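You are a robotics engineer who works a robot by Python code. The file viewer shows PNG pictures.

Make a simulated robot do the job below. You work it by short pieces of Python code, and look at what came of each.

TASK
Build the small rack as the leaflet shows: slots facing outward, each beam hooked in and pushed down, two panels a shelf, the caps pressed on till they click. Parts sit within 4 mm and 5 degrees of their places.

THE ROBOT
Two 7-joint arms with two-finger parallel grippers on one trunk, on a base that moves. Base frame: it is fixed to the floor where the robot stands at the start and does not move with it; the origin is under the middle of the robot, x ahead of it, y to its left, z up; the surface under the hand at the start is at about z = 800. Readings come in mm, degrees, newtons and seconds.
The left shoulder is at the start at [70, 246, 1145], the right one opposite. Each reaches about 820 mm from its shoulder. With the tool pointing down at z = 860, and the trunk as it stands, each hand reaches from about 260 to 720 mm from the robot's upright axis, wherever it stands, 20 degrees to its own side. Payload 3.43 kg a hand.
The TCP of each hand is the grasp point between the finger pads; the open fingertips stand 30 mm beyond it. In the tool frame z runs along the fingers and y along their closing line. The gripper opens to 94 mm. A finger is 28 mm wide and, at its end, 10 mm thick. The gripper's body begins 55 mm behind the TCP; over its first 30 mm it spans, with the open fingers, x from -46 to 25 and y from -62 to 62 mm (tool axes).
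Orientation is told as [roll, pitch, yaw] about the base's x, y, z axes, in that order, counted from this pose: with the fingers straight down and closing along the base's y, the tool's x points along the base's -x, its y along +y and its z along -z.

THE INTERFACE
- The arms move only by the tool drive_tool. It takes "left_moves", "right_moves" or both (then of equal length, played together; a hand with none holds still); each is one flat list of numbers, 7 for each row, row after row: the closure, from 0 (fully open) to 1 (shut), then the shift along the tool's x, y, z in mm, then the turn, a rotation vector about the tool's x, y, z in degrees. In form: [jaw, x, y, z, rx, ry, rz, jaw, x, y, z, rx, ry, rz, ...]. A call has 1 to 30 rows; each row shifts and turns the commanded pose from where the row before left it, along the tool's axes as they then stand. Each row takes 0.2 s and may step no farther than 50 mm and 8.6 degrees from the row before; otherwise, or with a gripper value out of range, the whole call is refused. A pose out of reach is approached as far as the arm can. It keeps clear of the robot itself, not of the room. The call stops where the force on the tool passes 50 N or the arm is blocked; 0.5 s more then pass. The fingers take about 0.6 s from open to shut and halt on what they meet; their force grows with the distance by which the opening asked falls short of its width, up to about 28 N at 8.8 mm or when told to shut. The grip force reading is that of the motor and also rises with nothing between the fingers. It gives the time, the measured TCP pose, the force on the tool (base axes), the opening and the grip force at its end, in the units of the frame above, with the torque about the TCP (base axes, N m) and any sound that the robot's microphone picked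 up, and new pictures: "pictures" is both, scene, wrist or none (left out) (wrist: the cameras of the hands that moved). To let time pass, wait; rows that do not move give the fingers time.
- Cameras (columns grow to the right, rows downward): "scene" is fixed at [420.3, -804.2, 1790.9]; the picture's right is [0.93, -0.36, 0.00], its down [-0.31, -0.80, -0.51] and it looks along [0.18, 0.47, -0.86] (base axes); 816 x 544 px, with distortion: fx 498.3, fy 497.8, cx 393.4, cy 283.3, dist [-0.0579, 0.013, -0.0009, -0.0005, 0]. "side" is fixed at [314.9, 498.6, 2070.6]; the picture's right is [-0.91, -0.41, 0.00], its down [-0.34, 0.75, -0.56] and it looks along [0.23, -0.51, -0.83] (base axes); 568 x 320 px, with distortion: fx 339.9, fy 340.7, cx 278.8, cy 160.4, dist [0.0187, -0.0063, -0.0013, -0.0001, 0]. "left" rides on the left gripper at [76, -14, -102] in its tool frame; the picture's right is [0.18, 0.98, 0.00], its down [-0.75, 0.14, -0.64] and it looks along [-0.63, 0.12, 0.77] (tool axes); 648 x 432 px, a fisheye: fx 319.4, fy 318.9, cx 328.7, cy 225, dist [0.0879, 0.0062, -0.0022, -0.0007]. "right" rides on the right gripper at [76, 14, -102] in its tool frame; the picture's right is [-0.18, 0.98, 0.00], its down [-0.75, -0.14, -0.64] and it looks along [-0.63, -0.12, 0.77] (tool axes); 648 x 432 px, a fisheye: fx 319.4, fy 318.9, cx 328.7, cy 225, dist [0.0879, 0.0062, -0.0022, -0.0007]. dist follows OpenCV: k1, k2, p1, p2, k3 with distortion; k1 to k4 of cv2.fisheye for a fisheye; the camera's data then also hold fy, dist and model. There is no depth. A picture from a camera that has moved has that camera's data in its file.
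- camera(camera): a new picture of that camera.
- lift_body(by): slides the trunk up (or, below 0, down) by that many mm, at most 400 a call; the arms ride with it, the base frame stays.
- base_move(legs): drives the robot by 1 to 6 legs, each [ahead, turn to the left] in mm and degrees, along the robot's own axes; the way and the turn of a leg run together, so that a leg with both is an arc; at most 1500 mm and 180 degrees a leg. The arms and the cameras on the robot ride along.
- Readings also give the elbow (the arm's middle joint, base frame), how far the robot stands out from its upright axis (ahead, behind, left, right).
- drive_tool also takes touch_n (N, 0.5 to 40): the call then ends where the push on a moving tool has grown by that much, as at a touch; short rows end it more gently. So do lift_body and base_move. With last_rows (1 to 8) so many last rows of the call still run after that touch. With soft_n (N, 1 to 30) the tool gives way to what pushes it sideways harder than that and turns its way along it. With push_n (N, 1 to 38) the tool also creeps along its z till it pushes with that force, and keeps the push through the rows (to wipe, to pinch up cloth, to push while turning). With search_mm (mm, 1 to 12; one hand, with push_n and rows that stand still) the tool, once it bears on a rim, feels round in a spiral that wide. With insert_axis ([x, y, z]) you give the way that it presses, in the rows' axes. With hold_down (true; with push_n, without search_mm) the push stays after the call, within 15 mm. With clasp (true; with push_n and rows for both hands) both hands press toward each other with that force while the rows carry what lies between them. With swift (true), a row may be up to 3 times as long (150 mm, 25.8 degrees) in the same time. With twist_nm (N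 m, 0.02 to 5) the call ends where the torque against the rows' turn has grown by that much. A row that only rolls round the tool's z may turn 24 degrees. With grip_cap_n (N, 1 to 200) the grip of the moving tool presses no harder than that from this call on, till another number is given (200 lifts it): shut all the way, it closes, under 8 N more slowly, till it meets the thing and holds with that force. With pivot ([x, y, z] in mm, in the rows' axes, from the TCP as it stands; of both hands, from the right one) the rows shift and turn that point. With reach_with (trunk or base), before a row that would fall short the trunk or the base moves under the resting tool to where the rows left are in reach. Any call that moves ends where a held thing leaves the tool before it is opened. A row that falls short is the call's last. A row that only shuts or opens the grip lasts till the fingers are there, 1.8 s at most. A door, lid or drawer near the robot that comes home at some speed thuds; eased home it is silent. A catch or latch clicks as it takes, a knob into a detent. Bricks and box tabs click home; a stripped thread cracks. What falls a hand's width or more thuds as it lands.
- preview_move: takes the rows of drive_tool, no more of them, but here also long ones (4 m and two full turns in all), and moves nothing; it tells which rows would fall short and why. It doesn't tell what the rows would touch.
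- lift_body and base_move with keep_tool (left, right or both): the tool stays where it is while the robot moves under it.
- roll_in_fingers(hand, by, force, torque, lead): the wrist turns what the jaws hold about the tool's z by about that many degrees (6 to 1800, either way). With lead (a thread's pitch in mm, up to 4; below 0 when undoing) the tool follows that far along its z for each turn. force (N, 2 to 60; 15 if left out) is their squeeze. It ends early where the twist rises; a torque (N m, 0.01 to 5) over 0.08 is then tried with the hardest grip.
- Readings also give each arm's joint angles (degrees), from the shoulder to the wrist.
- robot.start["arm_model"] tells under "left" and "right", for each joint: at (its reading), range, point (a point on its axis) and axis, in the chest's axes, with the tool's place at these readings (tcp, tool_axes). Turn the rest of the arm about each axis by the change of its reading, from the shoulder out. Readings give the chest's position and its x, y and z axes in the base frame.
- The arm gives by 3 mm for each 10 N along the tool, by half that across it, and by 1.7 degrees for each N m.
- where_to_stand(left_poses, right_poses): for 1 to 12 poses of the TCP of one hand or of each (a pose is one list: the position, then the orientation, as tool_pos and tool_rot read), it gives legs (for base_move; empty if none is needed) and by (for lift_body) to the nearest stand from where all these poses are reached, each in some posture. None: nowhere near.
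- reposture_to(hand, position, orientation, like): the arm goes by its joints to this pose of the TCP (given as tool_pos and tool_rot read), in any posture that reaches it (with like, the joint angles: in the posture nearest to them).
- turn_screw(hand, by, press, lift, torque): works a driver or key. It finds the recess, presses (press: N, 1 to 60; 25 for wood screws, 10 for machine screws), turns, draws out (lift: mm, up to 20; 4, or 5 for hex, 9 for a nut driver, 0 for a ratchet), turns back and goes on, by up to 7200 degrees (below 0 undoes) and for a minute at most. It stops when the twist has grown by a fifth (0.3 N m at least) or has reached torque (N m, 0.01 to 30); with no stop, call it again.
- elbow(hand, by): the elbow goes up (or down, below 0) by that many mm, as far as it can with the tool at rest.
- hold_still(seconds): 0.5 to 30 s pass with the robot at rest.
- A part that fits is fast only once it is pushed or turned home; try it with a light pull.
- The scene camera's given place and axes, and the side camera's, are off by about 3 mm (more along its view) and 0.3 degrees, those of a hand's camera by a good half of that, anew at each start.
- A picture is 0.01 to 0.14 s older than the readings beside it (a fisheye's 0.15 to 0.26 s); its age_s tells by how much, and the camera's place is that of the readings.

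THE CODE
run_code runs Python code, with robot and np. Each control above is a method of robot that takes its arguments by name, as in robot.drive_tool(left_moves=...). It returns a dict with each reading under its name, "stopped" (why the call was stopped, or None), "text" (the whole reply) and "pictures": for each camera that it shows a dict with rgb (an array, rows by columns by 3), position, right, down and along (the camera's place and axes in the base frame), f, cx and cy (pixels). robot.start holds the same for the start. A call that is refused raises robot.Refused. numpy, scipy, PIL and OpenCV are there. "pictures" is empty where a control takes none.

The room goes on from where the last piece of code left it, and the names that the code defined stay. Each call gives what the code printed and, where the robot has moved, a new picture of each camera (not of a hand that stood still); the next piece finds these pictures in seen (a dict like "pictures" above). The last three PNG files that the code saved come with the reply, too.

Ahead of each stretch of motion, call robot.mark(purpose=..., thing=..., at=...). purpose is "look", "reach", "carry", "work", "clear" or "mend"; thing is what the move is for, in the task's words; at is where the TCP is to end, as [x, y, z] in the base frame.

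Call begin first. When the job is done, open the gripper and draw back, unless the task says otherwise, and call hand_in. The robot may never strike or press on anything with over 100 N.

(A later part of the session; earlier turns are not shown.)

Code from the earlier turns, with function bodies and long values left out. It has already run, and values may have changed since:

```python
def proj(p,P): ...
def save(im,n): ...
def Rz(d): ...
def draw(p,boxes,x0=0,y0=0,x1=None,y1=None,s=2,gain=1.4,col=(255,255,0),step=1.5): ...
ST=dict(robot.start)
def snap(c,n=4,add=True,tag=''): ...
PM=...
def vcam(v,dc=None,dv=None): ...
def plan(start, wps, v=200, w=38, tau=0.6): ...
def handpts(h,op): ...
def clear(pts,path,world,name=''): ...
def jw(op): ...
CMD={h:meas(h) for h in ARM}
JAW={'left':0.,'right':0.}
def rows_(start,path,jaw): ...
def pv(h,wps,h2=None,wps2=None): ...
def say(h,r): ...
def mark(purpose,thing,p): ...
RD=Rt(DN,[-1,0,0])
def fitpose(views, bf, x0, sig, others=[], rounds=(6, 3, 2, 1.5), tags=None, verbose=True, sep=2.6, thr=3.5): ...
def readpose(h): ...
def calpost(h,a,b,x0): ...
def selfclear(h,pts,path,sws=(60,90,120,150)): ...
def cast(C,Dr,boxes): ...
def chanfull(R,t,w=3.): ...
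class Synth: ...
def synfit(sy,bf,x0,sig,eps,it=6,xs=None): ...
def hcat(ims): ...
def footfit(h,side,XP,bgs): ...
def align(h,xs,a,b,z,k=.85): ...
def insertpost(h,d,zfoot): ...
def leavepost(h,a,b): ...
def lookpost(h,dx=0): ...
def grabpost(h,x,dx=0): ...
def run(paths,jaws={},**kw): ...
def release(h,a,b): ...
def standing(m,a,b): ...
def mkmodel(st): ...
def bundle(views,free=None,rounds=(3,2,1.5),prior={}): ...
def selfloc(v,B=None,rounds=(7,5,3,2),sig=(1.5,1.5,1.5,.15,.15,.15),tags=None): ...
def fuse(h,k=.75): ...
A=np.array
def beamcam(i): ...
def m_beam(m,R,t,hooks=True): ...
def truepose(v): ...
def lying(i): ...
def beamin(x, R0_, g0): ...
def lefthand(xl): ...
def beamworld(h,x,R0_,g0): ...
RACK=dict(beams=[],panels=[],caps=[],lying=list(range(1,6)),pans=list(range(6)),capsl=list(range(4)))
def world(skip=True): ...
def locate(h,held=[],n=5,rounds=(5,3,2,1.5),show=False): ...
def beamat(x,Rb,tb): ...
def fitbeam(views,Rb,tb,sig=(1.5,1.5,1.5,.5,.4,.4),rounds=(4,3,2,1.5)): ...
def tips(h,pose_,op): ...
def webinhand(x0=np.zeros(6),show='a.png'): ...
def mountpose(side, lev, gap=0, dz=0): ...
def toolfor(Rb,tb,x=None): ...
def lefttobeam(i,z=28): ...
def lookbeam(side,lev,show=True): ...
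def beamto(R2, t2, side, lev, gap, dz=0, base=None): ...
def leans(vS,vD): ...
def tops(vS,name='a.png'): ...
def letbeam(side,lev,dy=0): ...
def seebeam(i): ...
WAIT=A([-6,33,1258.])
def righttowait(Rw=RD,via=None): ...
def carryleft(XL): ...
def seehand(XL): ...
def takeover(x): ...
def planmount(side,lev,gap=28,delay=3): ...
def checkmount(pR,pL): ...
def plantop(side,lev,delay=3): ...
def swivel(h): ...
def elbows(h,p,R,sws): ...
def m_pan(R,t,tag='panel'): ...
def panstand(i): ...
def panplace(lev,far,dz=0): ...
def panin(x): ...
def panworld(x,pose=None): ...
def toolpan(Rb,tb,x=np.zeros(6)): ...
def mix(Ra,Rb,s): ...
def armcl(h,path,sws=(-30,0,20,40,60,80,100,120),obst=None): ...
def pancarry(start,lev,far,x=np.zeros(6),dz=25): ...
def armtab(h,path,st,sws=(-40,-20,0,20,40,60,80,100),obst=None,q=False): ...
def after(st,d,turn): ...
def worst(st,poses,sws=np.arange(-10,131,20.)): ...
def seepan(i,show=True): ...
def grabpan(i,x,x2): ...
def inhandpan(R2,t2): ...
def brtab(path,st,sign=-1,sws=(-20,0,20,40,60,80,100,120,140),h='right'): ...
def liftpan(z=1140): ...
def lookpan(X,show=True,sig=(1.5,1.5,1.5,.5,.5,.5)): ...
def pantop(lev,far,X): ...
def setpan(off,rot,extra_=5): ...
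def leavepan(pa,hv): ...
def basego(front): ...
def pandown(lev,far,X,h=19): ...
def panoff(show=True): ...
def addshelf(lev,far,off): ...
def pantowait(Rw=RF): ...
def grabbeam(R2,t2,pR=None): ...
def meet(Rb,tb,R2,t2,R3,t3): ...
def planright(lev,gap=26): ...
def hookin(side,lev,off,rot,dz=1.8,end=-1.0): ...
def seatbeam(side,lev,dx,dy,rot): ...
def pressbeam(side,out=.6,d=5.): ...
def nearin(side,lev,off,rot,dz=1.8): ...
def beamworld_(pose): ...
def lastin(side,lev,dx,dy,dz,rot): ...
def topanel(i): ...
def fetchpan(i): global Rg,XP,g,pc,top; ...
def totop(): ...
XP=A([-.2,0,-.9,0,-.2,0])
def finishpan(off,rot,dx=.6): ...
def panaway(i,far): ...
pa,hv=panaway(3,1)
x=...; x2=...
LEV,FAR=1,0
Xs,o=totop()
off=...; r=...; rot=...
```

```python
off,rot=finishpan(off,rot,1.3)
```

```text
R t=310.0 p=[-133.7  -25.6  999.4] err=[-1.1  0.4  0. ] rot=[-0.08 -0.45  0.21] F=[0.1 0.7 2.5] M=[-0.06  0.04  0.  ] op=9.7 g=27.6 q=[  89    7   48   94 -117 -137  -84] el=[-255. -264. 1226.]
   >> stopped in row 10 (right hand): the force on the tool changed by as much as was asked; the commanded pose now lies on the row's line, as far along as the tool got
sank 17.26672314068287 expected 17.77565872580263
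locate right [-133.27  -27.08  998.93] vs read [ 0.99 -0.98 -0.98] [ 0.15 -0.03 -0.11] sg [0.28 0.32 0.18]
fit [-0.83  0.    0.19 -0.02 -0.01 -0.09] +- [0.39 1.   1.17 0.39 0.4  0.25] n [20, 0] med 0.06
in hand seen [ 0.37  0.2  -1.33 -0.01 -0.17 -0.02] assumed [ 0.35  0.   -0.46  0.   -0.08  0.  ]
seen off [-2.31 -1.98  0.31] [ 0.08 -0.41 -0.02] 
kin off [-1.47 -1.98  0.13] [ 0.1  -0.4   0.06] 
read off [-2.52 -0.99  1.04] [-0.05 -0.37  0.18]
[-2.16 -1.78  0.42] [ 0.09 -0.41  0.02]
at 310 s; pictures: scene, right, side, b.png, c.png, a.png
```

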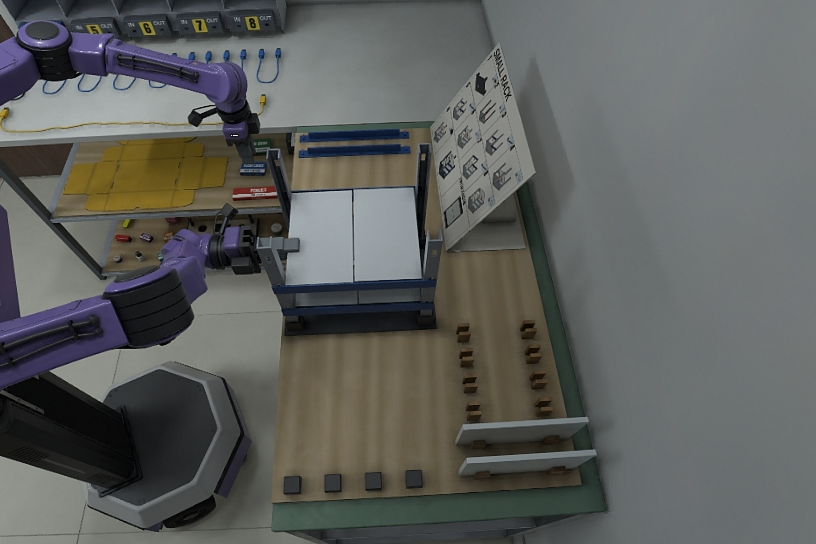

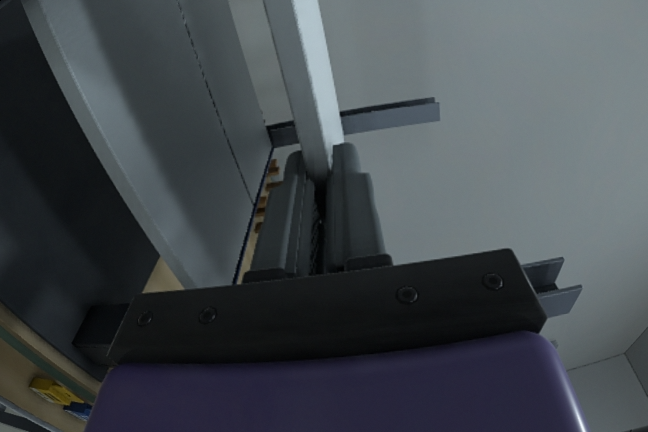

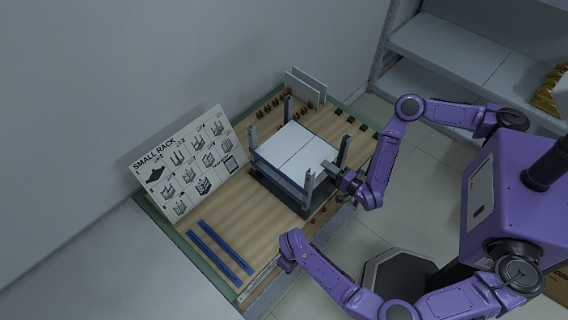

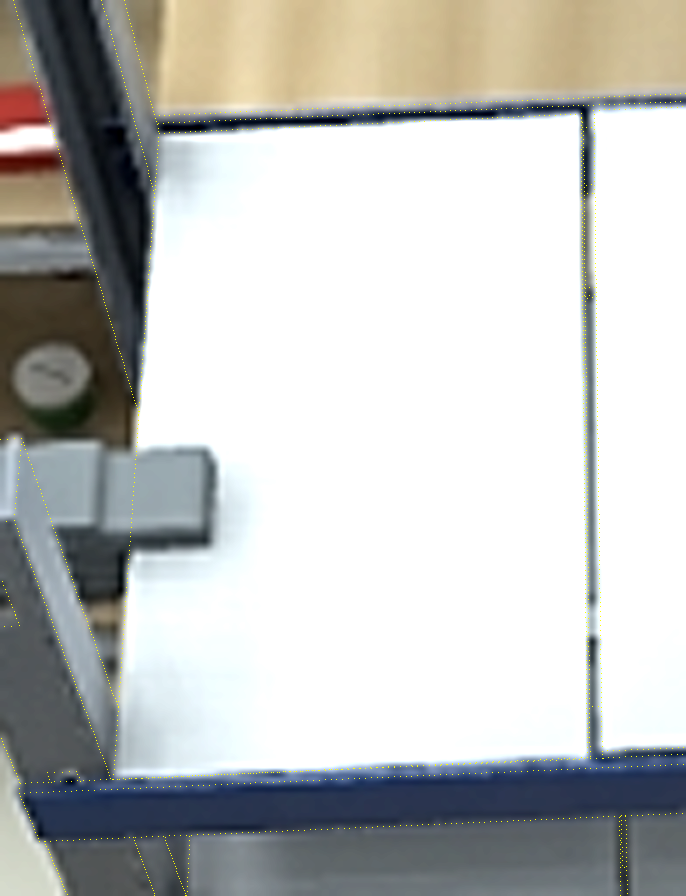

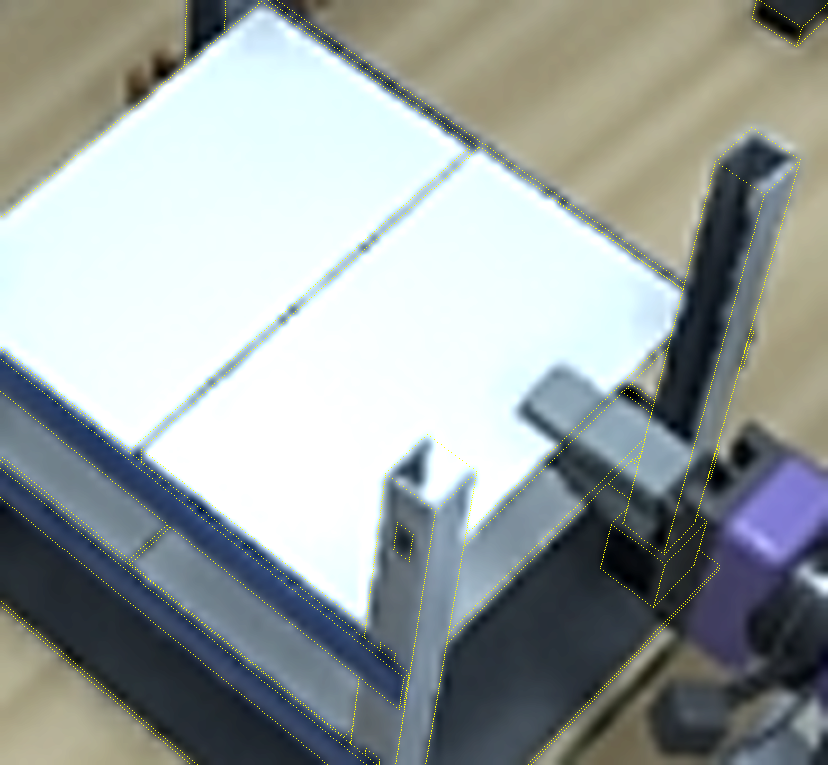

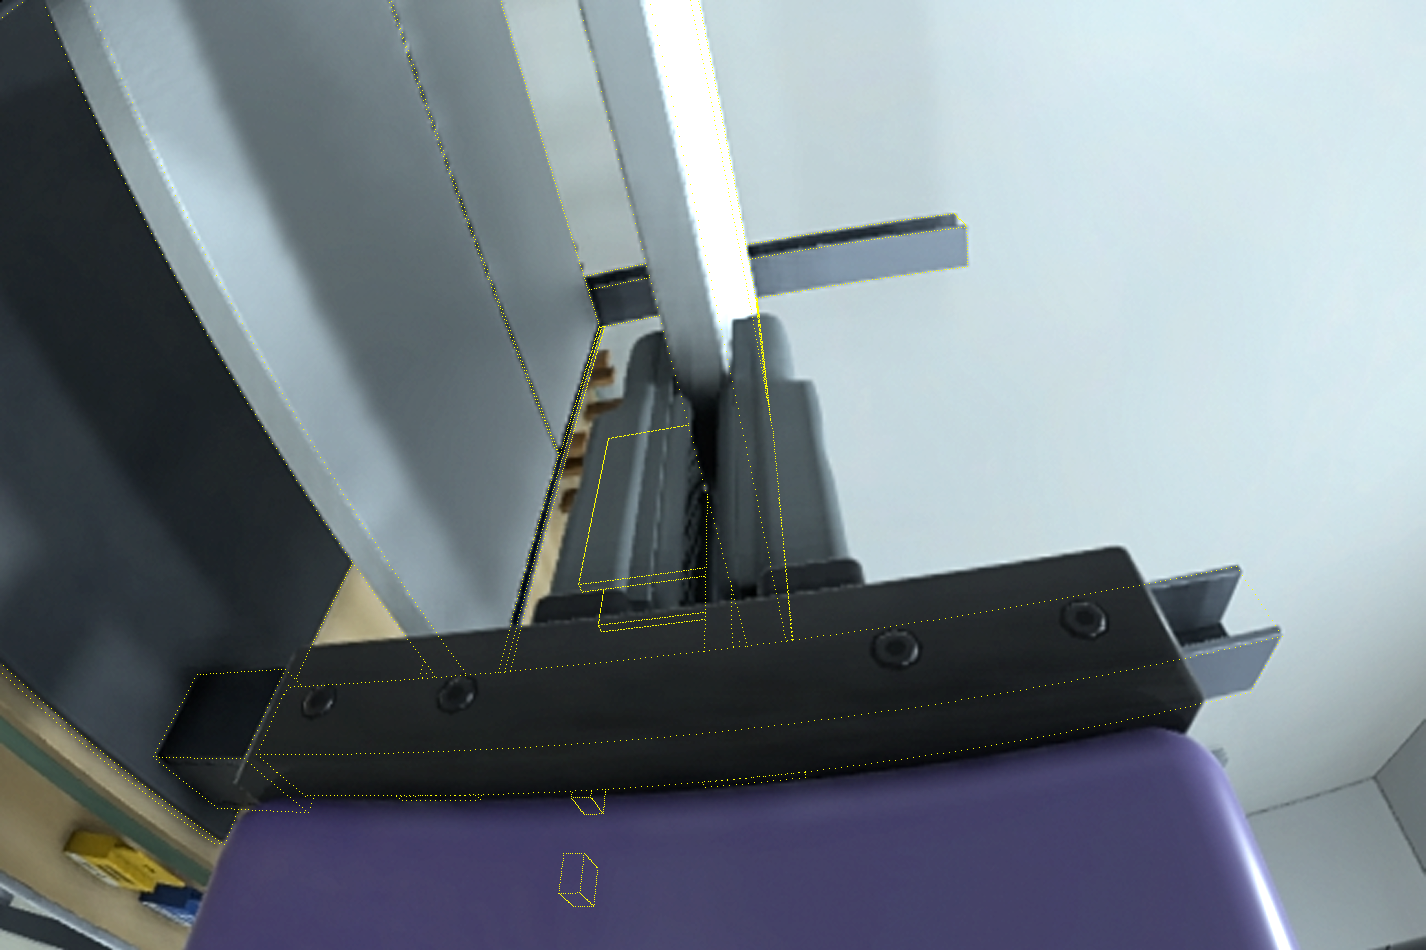

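```python
p,R=CMD['right'];q=(p+[1.7,1.5,.8],R);mark('carry','panel',q[0])
r=run({'right':[(p+[.8,.7,.8],R),q]})
off,rot=panoff();print(off,rot)
```

```text
R t=310.6 p=[-131.7  -25.9  998.5] err=[-0.1 -0.3 -1.2] rot=[-0.2   0.2   0.14] F=[-0.2 -0.3 -1. ] M=[-0.07  0.14  0.01] op=9.7 g=28.2 q=[  89    7   48   94 -117 -136  -84] el=[-253. -262. 1226.]
locate right [-132.91  -26.78  999.08] vs read [-0.27 -1.36 -0.26] [ 0.11 -0.01 -0.2 ] sg [0.27 0.32 0.18]
fit [-0.33  0.    0.07 -0.01 -0.   -0.03] +- [0.39 1.   1.17 0.39 0.4  0.24] n [23, 0] med 0.05
in hand seen [ 0.36  0.08 -0.8  -0.   -0.12 -0.01] assumed [ 0.35  0.   -0.46  0.   -0.08  0.  ]
seen off [-1.41 -1.68  0.32] [ 0.1  -0.17 -0.01] 
kin off [-1.09 -1.68  0.25] [ 0.11 -0.17  0.02] 
read off [-0.91 -0.29  0.46] [-0.   -0.16  0.22]
[-1.3  -1.4   0.33] [ 0.11 -0.17  0.  ]
at 311 s; pictures: scene, side, b.png, c.png, a.png
```

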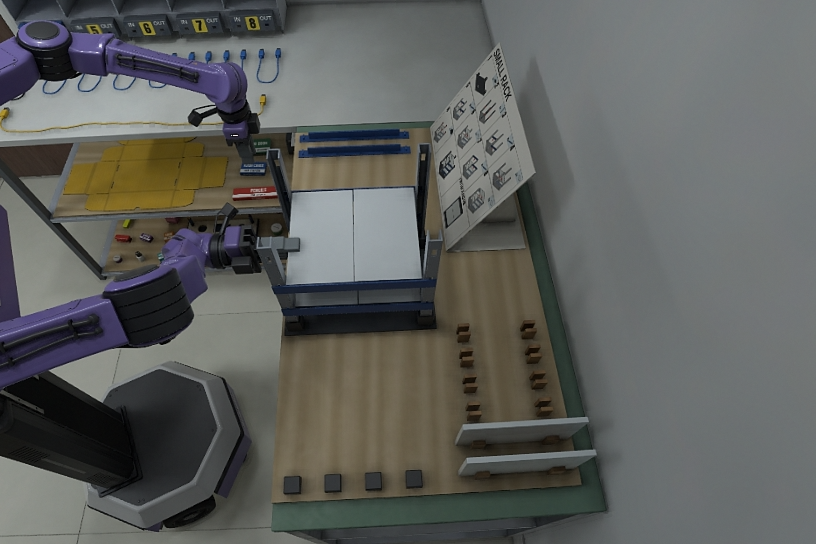

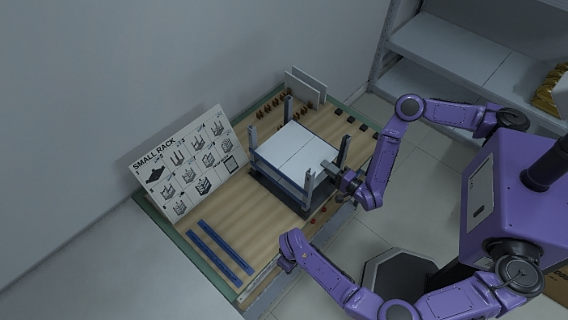

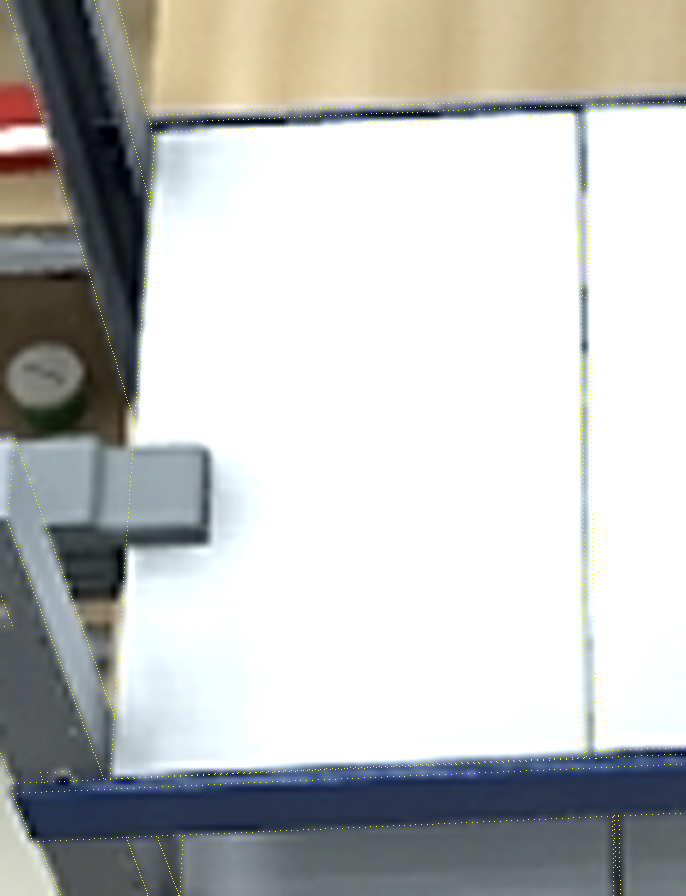

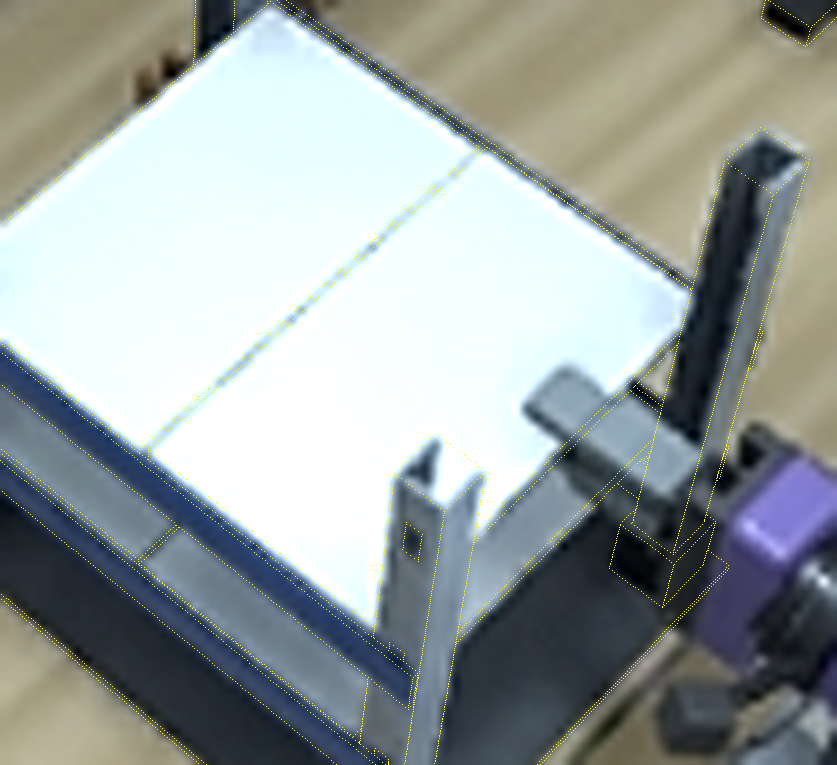

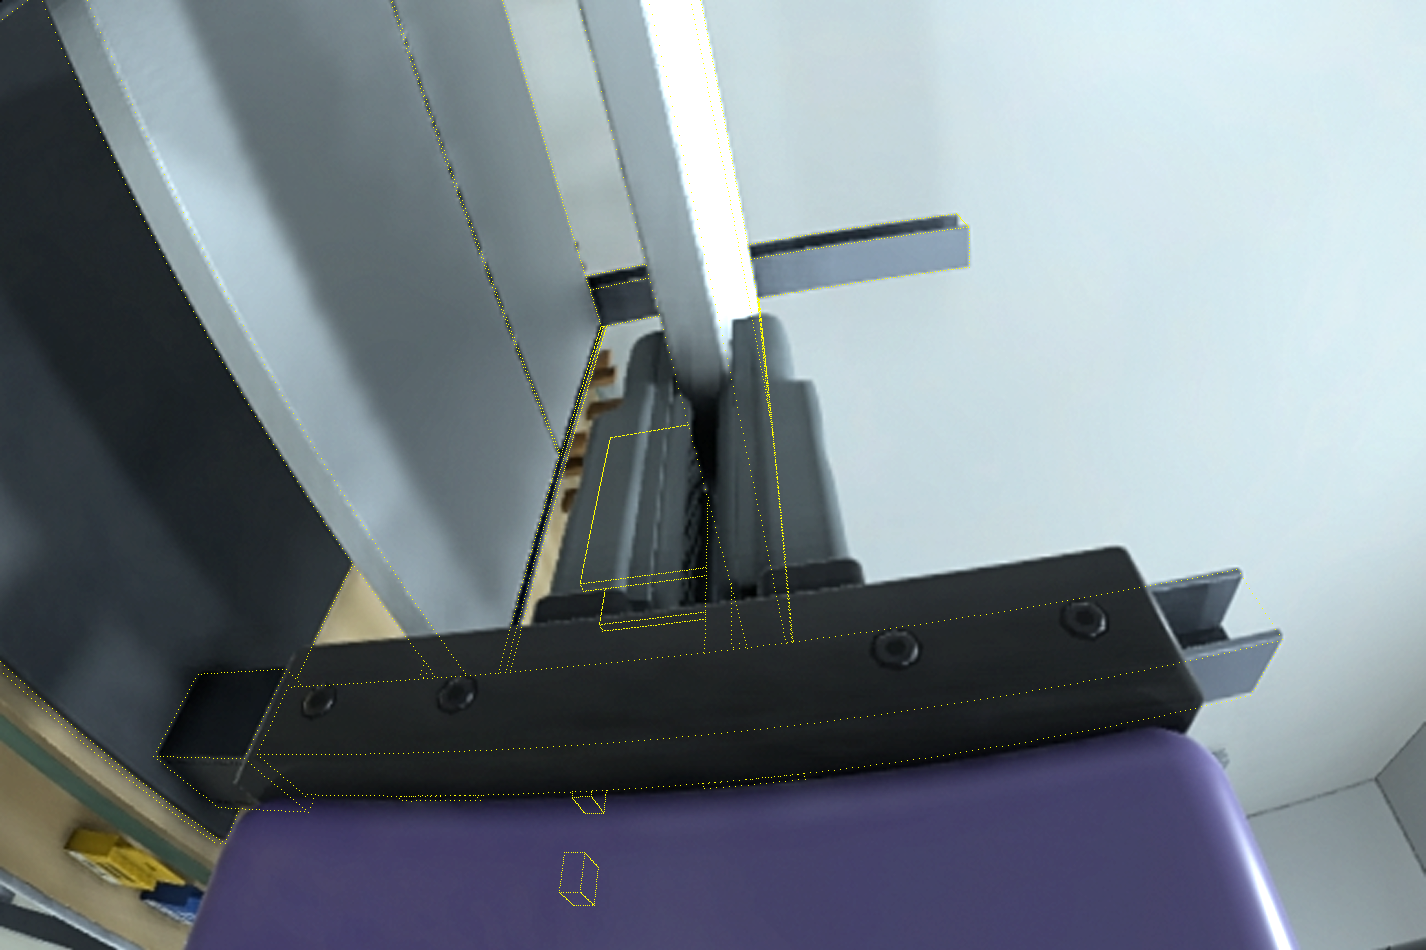

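```python
addshelf(LEV,FAR,off)
pa,hv=pantowait();print(len(pa),hv);clear(handpts('right',24),pa,world(),'hand')
t=robot.preview_move(right_moves=rows_(CMD['right'],pa[:30],JAW['right']))['text'];print(t)
if 'every row' in t:
    mark('clear','panel',pa[3][0])
    run({'right':[CMD['right']]},{'right':jw(24)})
    r=run({'right':pa},{'right':[jw(24)]*10+[jw(20)]})
    if not r['stopped']:
        t,Rb=lying(4);mark('reach','beam',t+Rb@[-57,-1,35.7]);basego(True);say('left',ST)
        x,R2,t2=seebeam(4)
```

```text
23 [-207.88  -59.   1258.  ]
clear hand 23 {'shelf': (6.8, 0, [14.0, -12.0, 30.0])}
every row is in reach
R t=311.2 p=[-132.8  -22.8 1000.2] err=[0.1 4.  1.1] rot=[-0.11 -0.03 -0.32] F=[-0.7 -0.4  0.2] M=[-0.03  0.01 -0.03] op=24.4 g=0.1 q=[  89    7   48   93 -117 -136  -84] el=[-253. -262. 1226.]
   >> left_mean force: [-0.16, 0.36, 0.29]
   >> right_mean force: [-0.28, -0.04, -0.76]
R t=316.4 p=[-206.8  -55.  1259. ] err=[1.1 4.  1. ] rot=[ 0.1 -0.  -0.2] F=[-0.2  0.3 -0.3] M=[-0.03  0.02 -0.03] op=20.5 g=0.1 q=[ 127   28   75   89  -19 -116  -59] el=[-281. -382. 1407.]
R t=318.2 p=[ -15.1   39.5 1260.8] err=[-0.6  0.6 -0.2] rot=[-0.04 -0.02  0.01] F=[ 0.6 -0.3  0.4] M=[ 0.02 -0.05  0.01] op=20.5 g=0.1 q=[ 127   28   75   89  -19 -116  -59] el=[ -79. -286. 1404.]
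leg 220.9604721473144 0.3450488586854483 stand [-490.9  -84.9   24.9 1249. ] None
L t=318.2 p=[-69.5 417.1 928. ] err=[ 0.5  0.1 -0.5] rot=[ 0.02 -0.04 -0.  ] F=[ 0.1  0.3 -0.7] M=[ 0.01 -0.03 -0.01] op=22.3 g=0.0 q=[ 80  42  83  72 -67 -89  33] el=[-391.  422. 1207.]
locate left [-68.61 417.49 928.57] vs read [1.42 0.49 0.09] [-0.01 -0.    0.17] sg [0.39 0.47 0.45]
fit [ 0.   -0.25  0.   -0.    0.    0.27] +- [2.   0.12 0.1  0.05 0.05 0.08] n [265] med 0.04
at 318 s; pictures: scene, right, left, side, a.png
```

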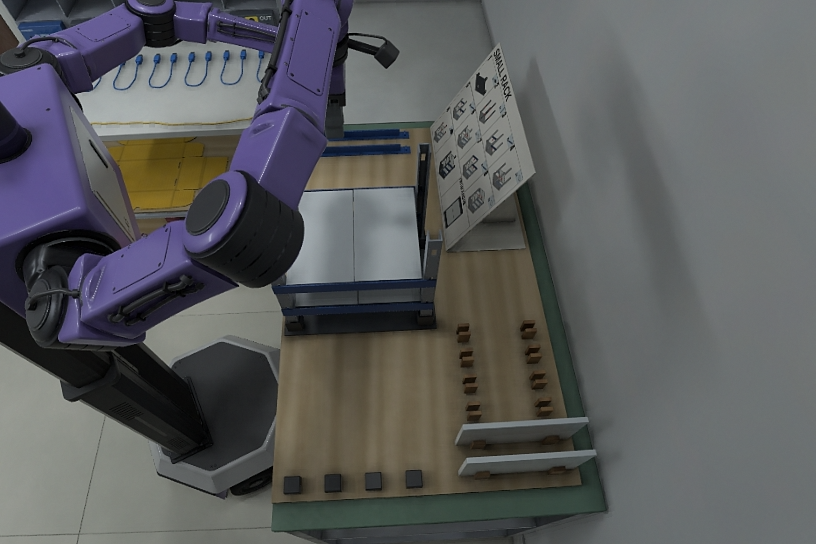

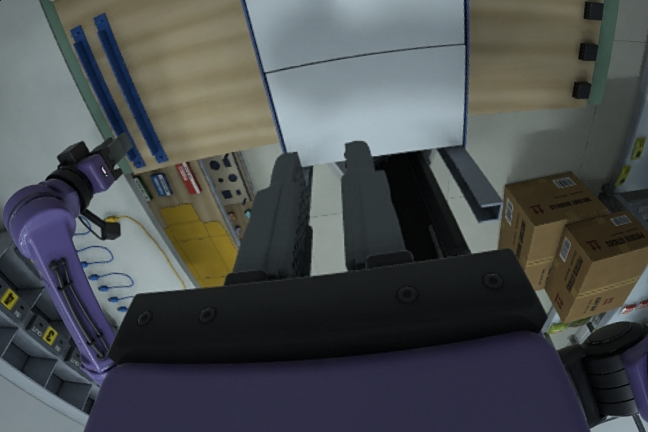

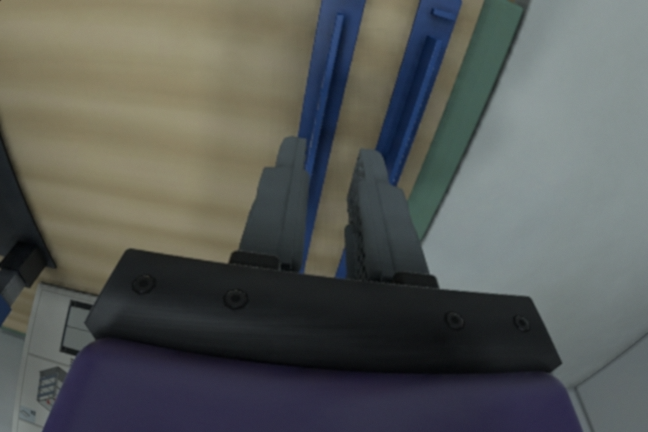

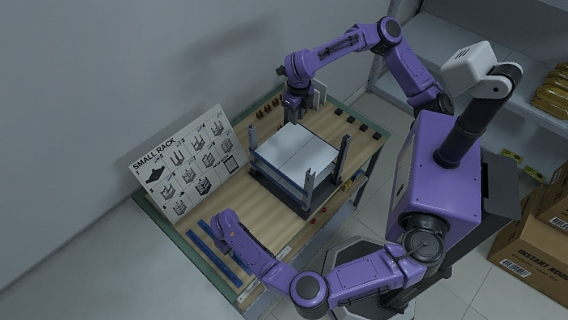

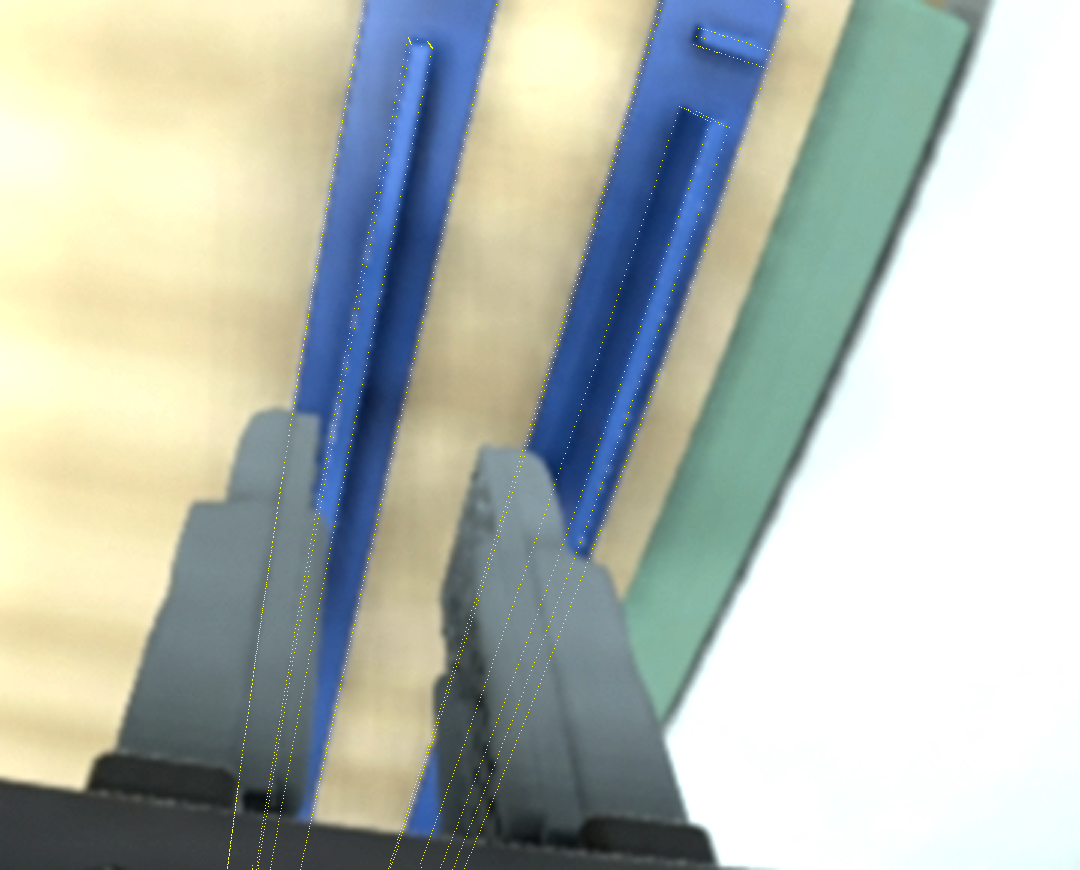

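```python
def checkshelf(lev,views):
    keep=RACK['panels'];res=[]
    for far in(1,0):
        k=2*lev+(0 if far else 1);RACK['panels']=[b for j,b in enumerate(keep) if j!=k];Rm,tm=panplace(lev,far)
        try: x=fitpose(views,lambda x:m_pan(*beamat(x,Rm,tm)),np.zeros(6),[2,2,.3,.1,.1,.6],world(),rounds=(3,2,1.5),sep=1.5)
        finally: RACK['panels']=keep
        res.append(x)
    return res
vR=locate('right');vS=snap('scene',5,False);vD=snap('side',5,False)
rs=checkshelf(1,[vR]);checkshelf(1,[vS,vD])
save(draw(vcam(vR),world(),220,0,520,230,5,1.3),'b.png')
XL=grabbeam(R2,t2)
CMD['right']=readpose('right')
path,hp,hR=carryleft(XL)
pR=plan(CMD['right'],[((CMD['right'][0]+WAIT)/2,Rz(90)@RD),(WAIT,RD)],w=42,tau=.4);print(len(pR),len(path))
pv('right',pR,'left',path+[path[-1]]*(len(pR)-len(path)))
```

```text
locate right [ -12.24   39.89 1259.36] vs read [ 2.35  0.92 -1.62] [-0.01 -0.05 -0.13] sg [0.28 0.36 0.31]
fit [ 0.   -0.09 -0.   -0.    0.   -0.07] +- [2.   0.31 0.3  0.1  0.1  0.37] n [34] med 0.02
fit [-2.56 -1.33  0.02 -0.   -0.05  0.04] +- [0.13 0.18 0.24 0.1  0.1  0.1 ] n [284] med 0.05
fit [-0.48  0.   -0.01 -0.    0.    0.01] +- [0.29 2.   0.3  0.1  0.1  0.29] n [33, 21] med 0.03
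fit [ 1.16  0.01  0.1  -0.01 -0.02  0.03] +- [0.58 2.   0.3  0.1  0.1  0.41] n [15, 16] med 0.16
L t=320.6 p=[-61.7 412.6 843.9] err=[ 1.3  0.  -1.1] rot=[ 0.1   0.3  -0.21] F=[ 0.7 -0.2  0.2] M=[-0.02 -0.17 -0.01] op=3.3 g=28.3 q=[ 72  35  82  60 -72 -79  25] el=[-369.  396. 1169.]
   >> left_mean force: [0.11, 0.09, 0.08]
   >> right_mean force: [-0.04, -0.2, 0.26]
locate left [-62.49 412.58 845.45] vs read [ 0.04 -0.13  1.01] [-0.13 -0.    0.1 ] sg [0.31 0.3  0.25]
in hand [ 0.48 -0.05  1.73 -0.04 -0.25 -0.35]
clear beam 17 {'standing': (25.0, 11, [85.0, 14.0, 37.0])}
clear hand 17 {}
clear beam-right 19 {}
24 19
preview right every row is in reach
at 321 s; pictures: scene, right, left, side, b.png
```

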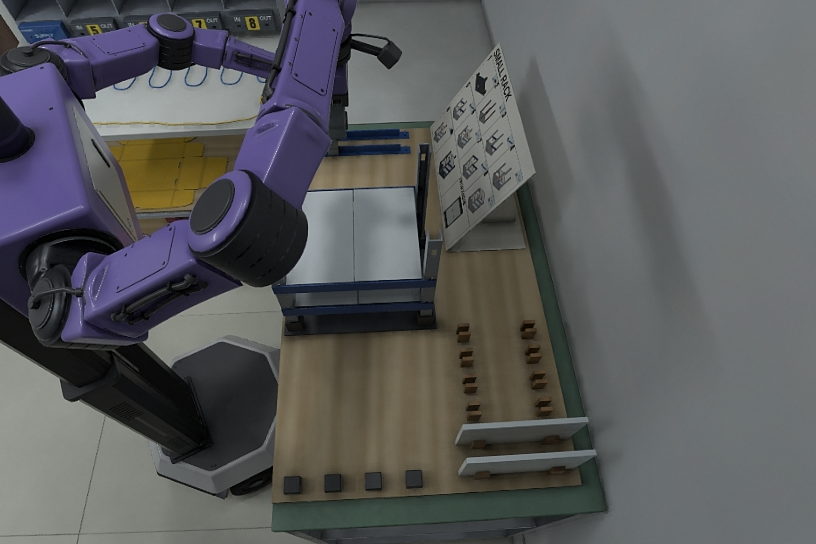

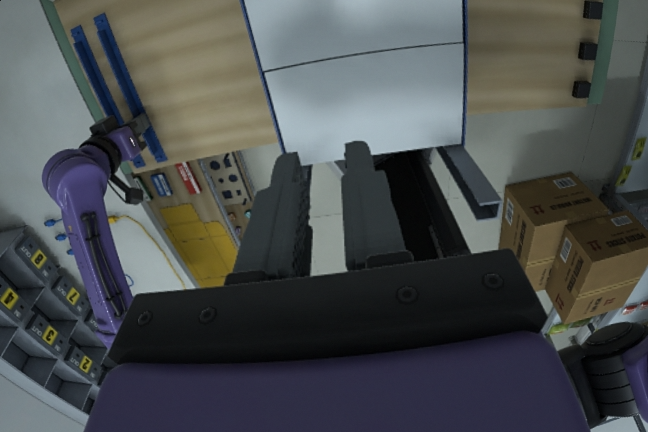

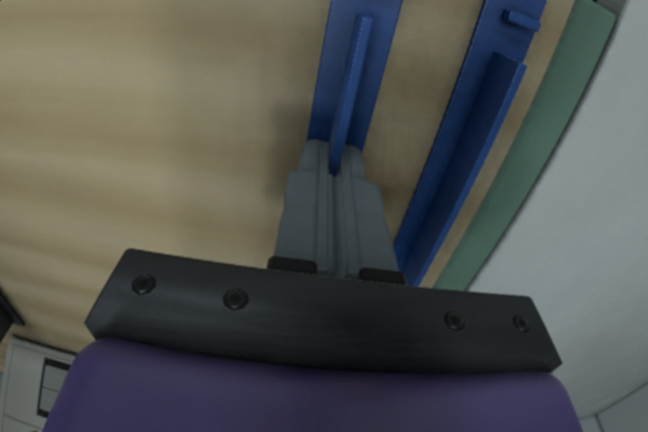

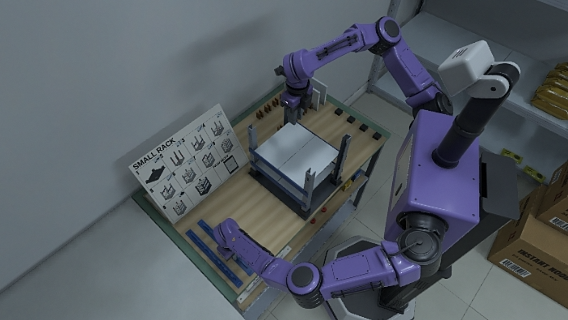

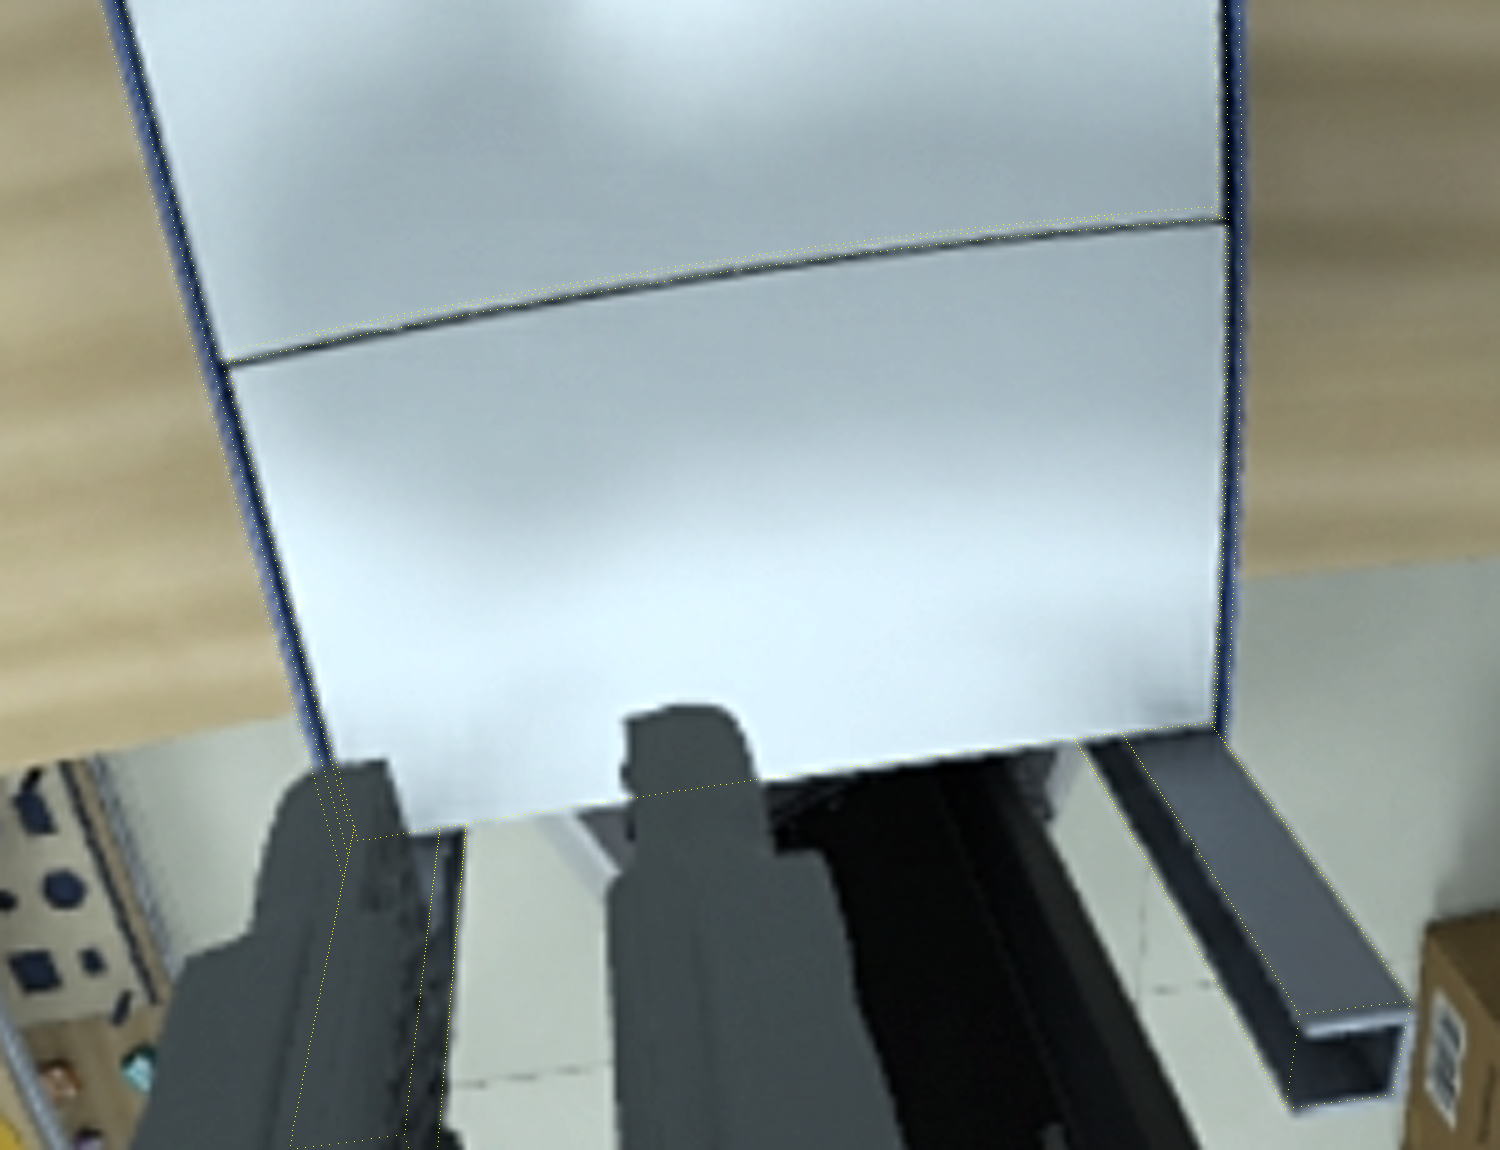

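```python
keep=RACK['panels'];RACK['panels']=[[dict(b,skip=True) for b in B] for B in keep]
vR=locate('right',rounds=(6,4,3,2,1.5));RACK['panels']=keep
save(draw(vcam(vR),world(),0,0,648,260,2.8,1.3),'a.png')
def profile(v,pts,ax,span=np.arange(-7,7.01,.25)):
    c=vcam(v);g=v['p']['rgb'].astype(float).mean(2)
    from scipy.ndimage import map_coordinates
    return span,np.mean([map_coordinates(g,proj(c,A(p)+span[:,None]*A(ax))[:,::-1].T,order=1) for p in pts],0)
vS=snap('scene',8,False);vD=snap('side',8,False);Ry_=Rz(PM['yaw']);c0=A([PM['cx'],PM['cy'],0])
for nm,v in(('right',vR),('scene',vS),('side',vD)):
    s,pr=profile(v,[Ry_@[0,y,1003.8]+c0 for y in np.linspace(-80,80,41)],Ry_[:,0]);d=np.clip(np.interp(s,[-6,6],[pr[:6].mean(),pr[-6:].mean()])-pr,0,None)
    print(nm,'gap centre %.2f'%((d**2*s).sum()/(d**2).sum()),'area/level %.2f'%(d.sum()*.25/pr[0]))
    s,pr=profile(v,[Ry_@[-125.1,y,1003.8]+c0 for y in np.linspace(-75,-45,15)],Ry_[:,0]);d=np.abs(np.gradient(pr));print('   near edge off %.2f'%((d**3*s).sum()/(d**3).sum()))
    s,pr=profile(v,[Ry_@[125.1,y,1003.8]+c0 for y in np.linspace(-50,50,25)],Ry_[:,0]);d=np.abs(np.gradient(pr));print('   far edge off %.2f'%((d**3*s).sum()/((d**3).sum()+1e-9)))
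```

```text
locate right [ -10.88   39.63 1259.63] vs read [-0.82 -0.56 -0.4 ] [ 0.03  0.17 -0.1 ] sg [0.27 0.35 0.32]
right gap centre -0.87 area/level 1.11
   near edge off -1.05
   far edge off 0.00
scene gap centre -0.87 area/level 0.55
   near edge off 0.81
   far edge off -0.50
side gap centre -0.82 area/level 0.70
   near edge off -0.74
   far edge off -0.55
at 321 s; pictures: a.png
```

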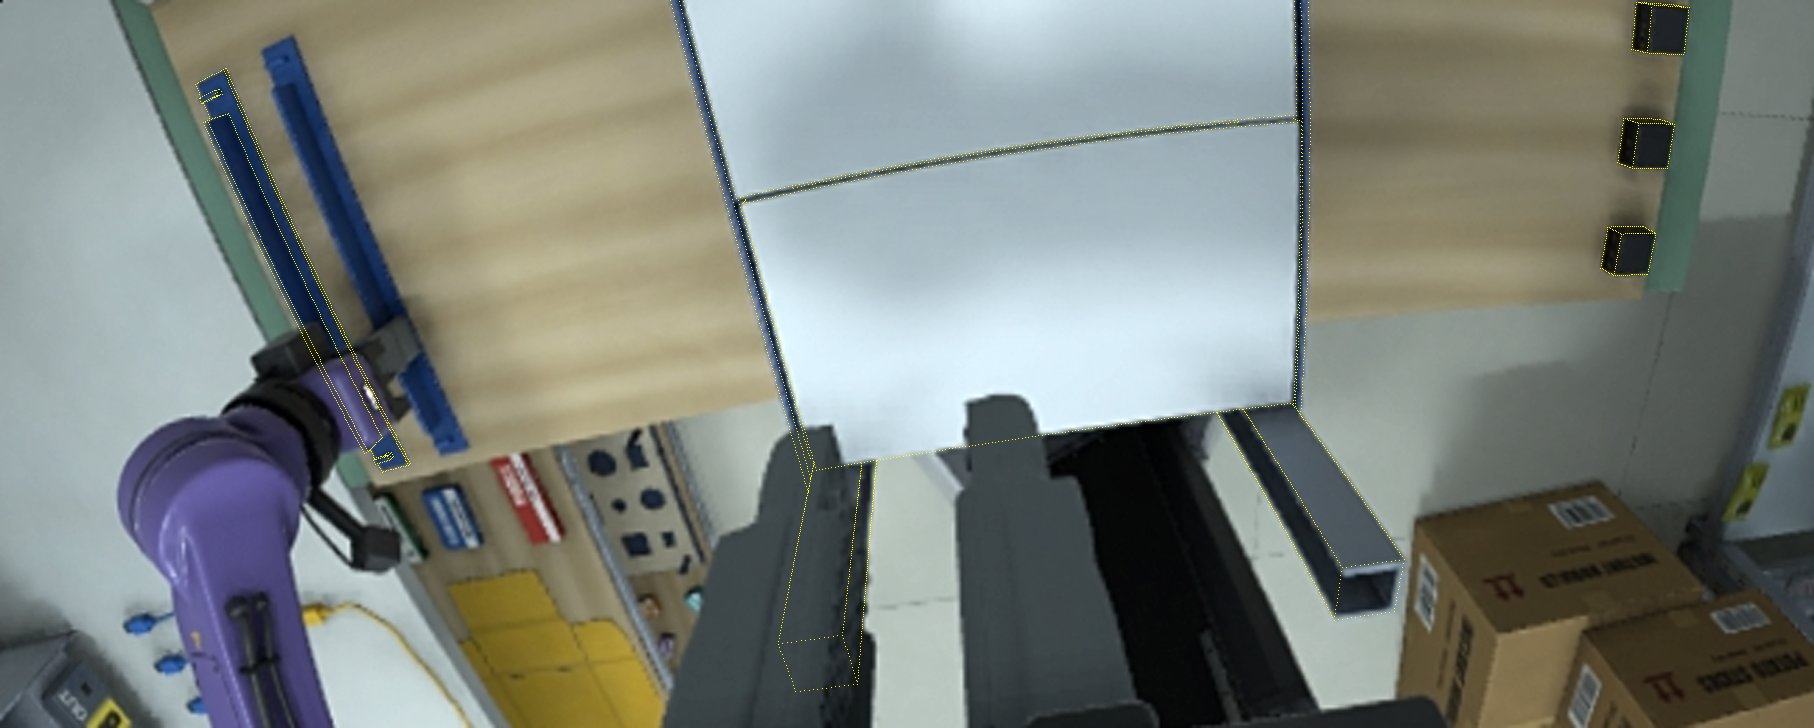

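```python
CMD['right']=vR['true']
pR=plan(CMD['right'],[((CMD['right'][0]+WAIT)/2,Rz(90)@RD),(WAIT,RD)],w=42,tau=.4)
mark('carry','beam',hp)
r=run({'left':path,'right':pR})
Rb,tb,R2,t2,R3,t3,vR=seehand(XL)
```

```text
L t=325.8 p=[ -62.    66.4 1172.7] err=[ 0.5  0.2 -0.3] rot=[ 0.1   0.1  -0.05] F=[ 0.2 -0.2 -1.2] M=[0.02 0.09 0.  ] op=3.3 g=28.0 q=[ 67  33 108  91  -2 -73  25] el=[-368.  393. 1154.]
R t=325.8 p=[  -5.    33.5 1258.2] err=[1.  0.5 0.2] rot=[-0.2 -0.   0.3] F=[-0.5 -0.7  0.2] M=[-0.02  0.03 -0.03] op=20.5 g=0.0 q=[158   5  29  89  11 -89  81] el=[-199. -232. 1509.]
kin [  -5.83   30.55 1171.63] [ 0.05  0.12 -0.03]
locate right [  -3.26   35.04 1257.19] vs read [ 1.54  1.4  -1.79] [-0.07  0.33  0.74] sg [0.4  0.35 0.42]
fit [ 0.    2.81 -0.11 -0.17 -0.02 -0.55] +- [0.3  0.09 0.46 0.42 0.4  0.18] n [84] med 0.06
right cam [  -5.83   33.36 1171.51] [-0.12  0.1  -0.58]
fit [-0.18  0.77 -0.46 -0.12  0.06 -0.24] +- [0.26 0.51 0.54 0.49 0.23 0.22] n [150, 4] med 0.05
fixed cams [  -6.01   31.32 1171.17] [-0.07  0.19 -0.27]
at 326 s; pictures: scene, right, left, side, a.png
```

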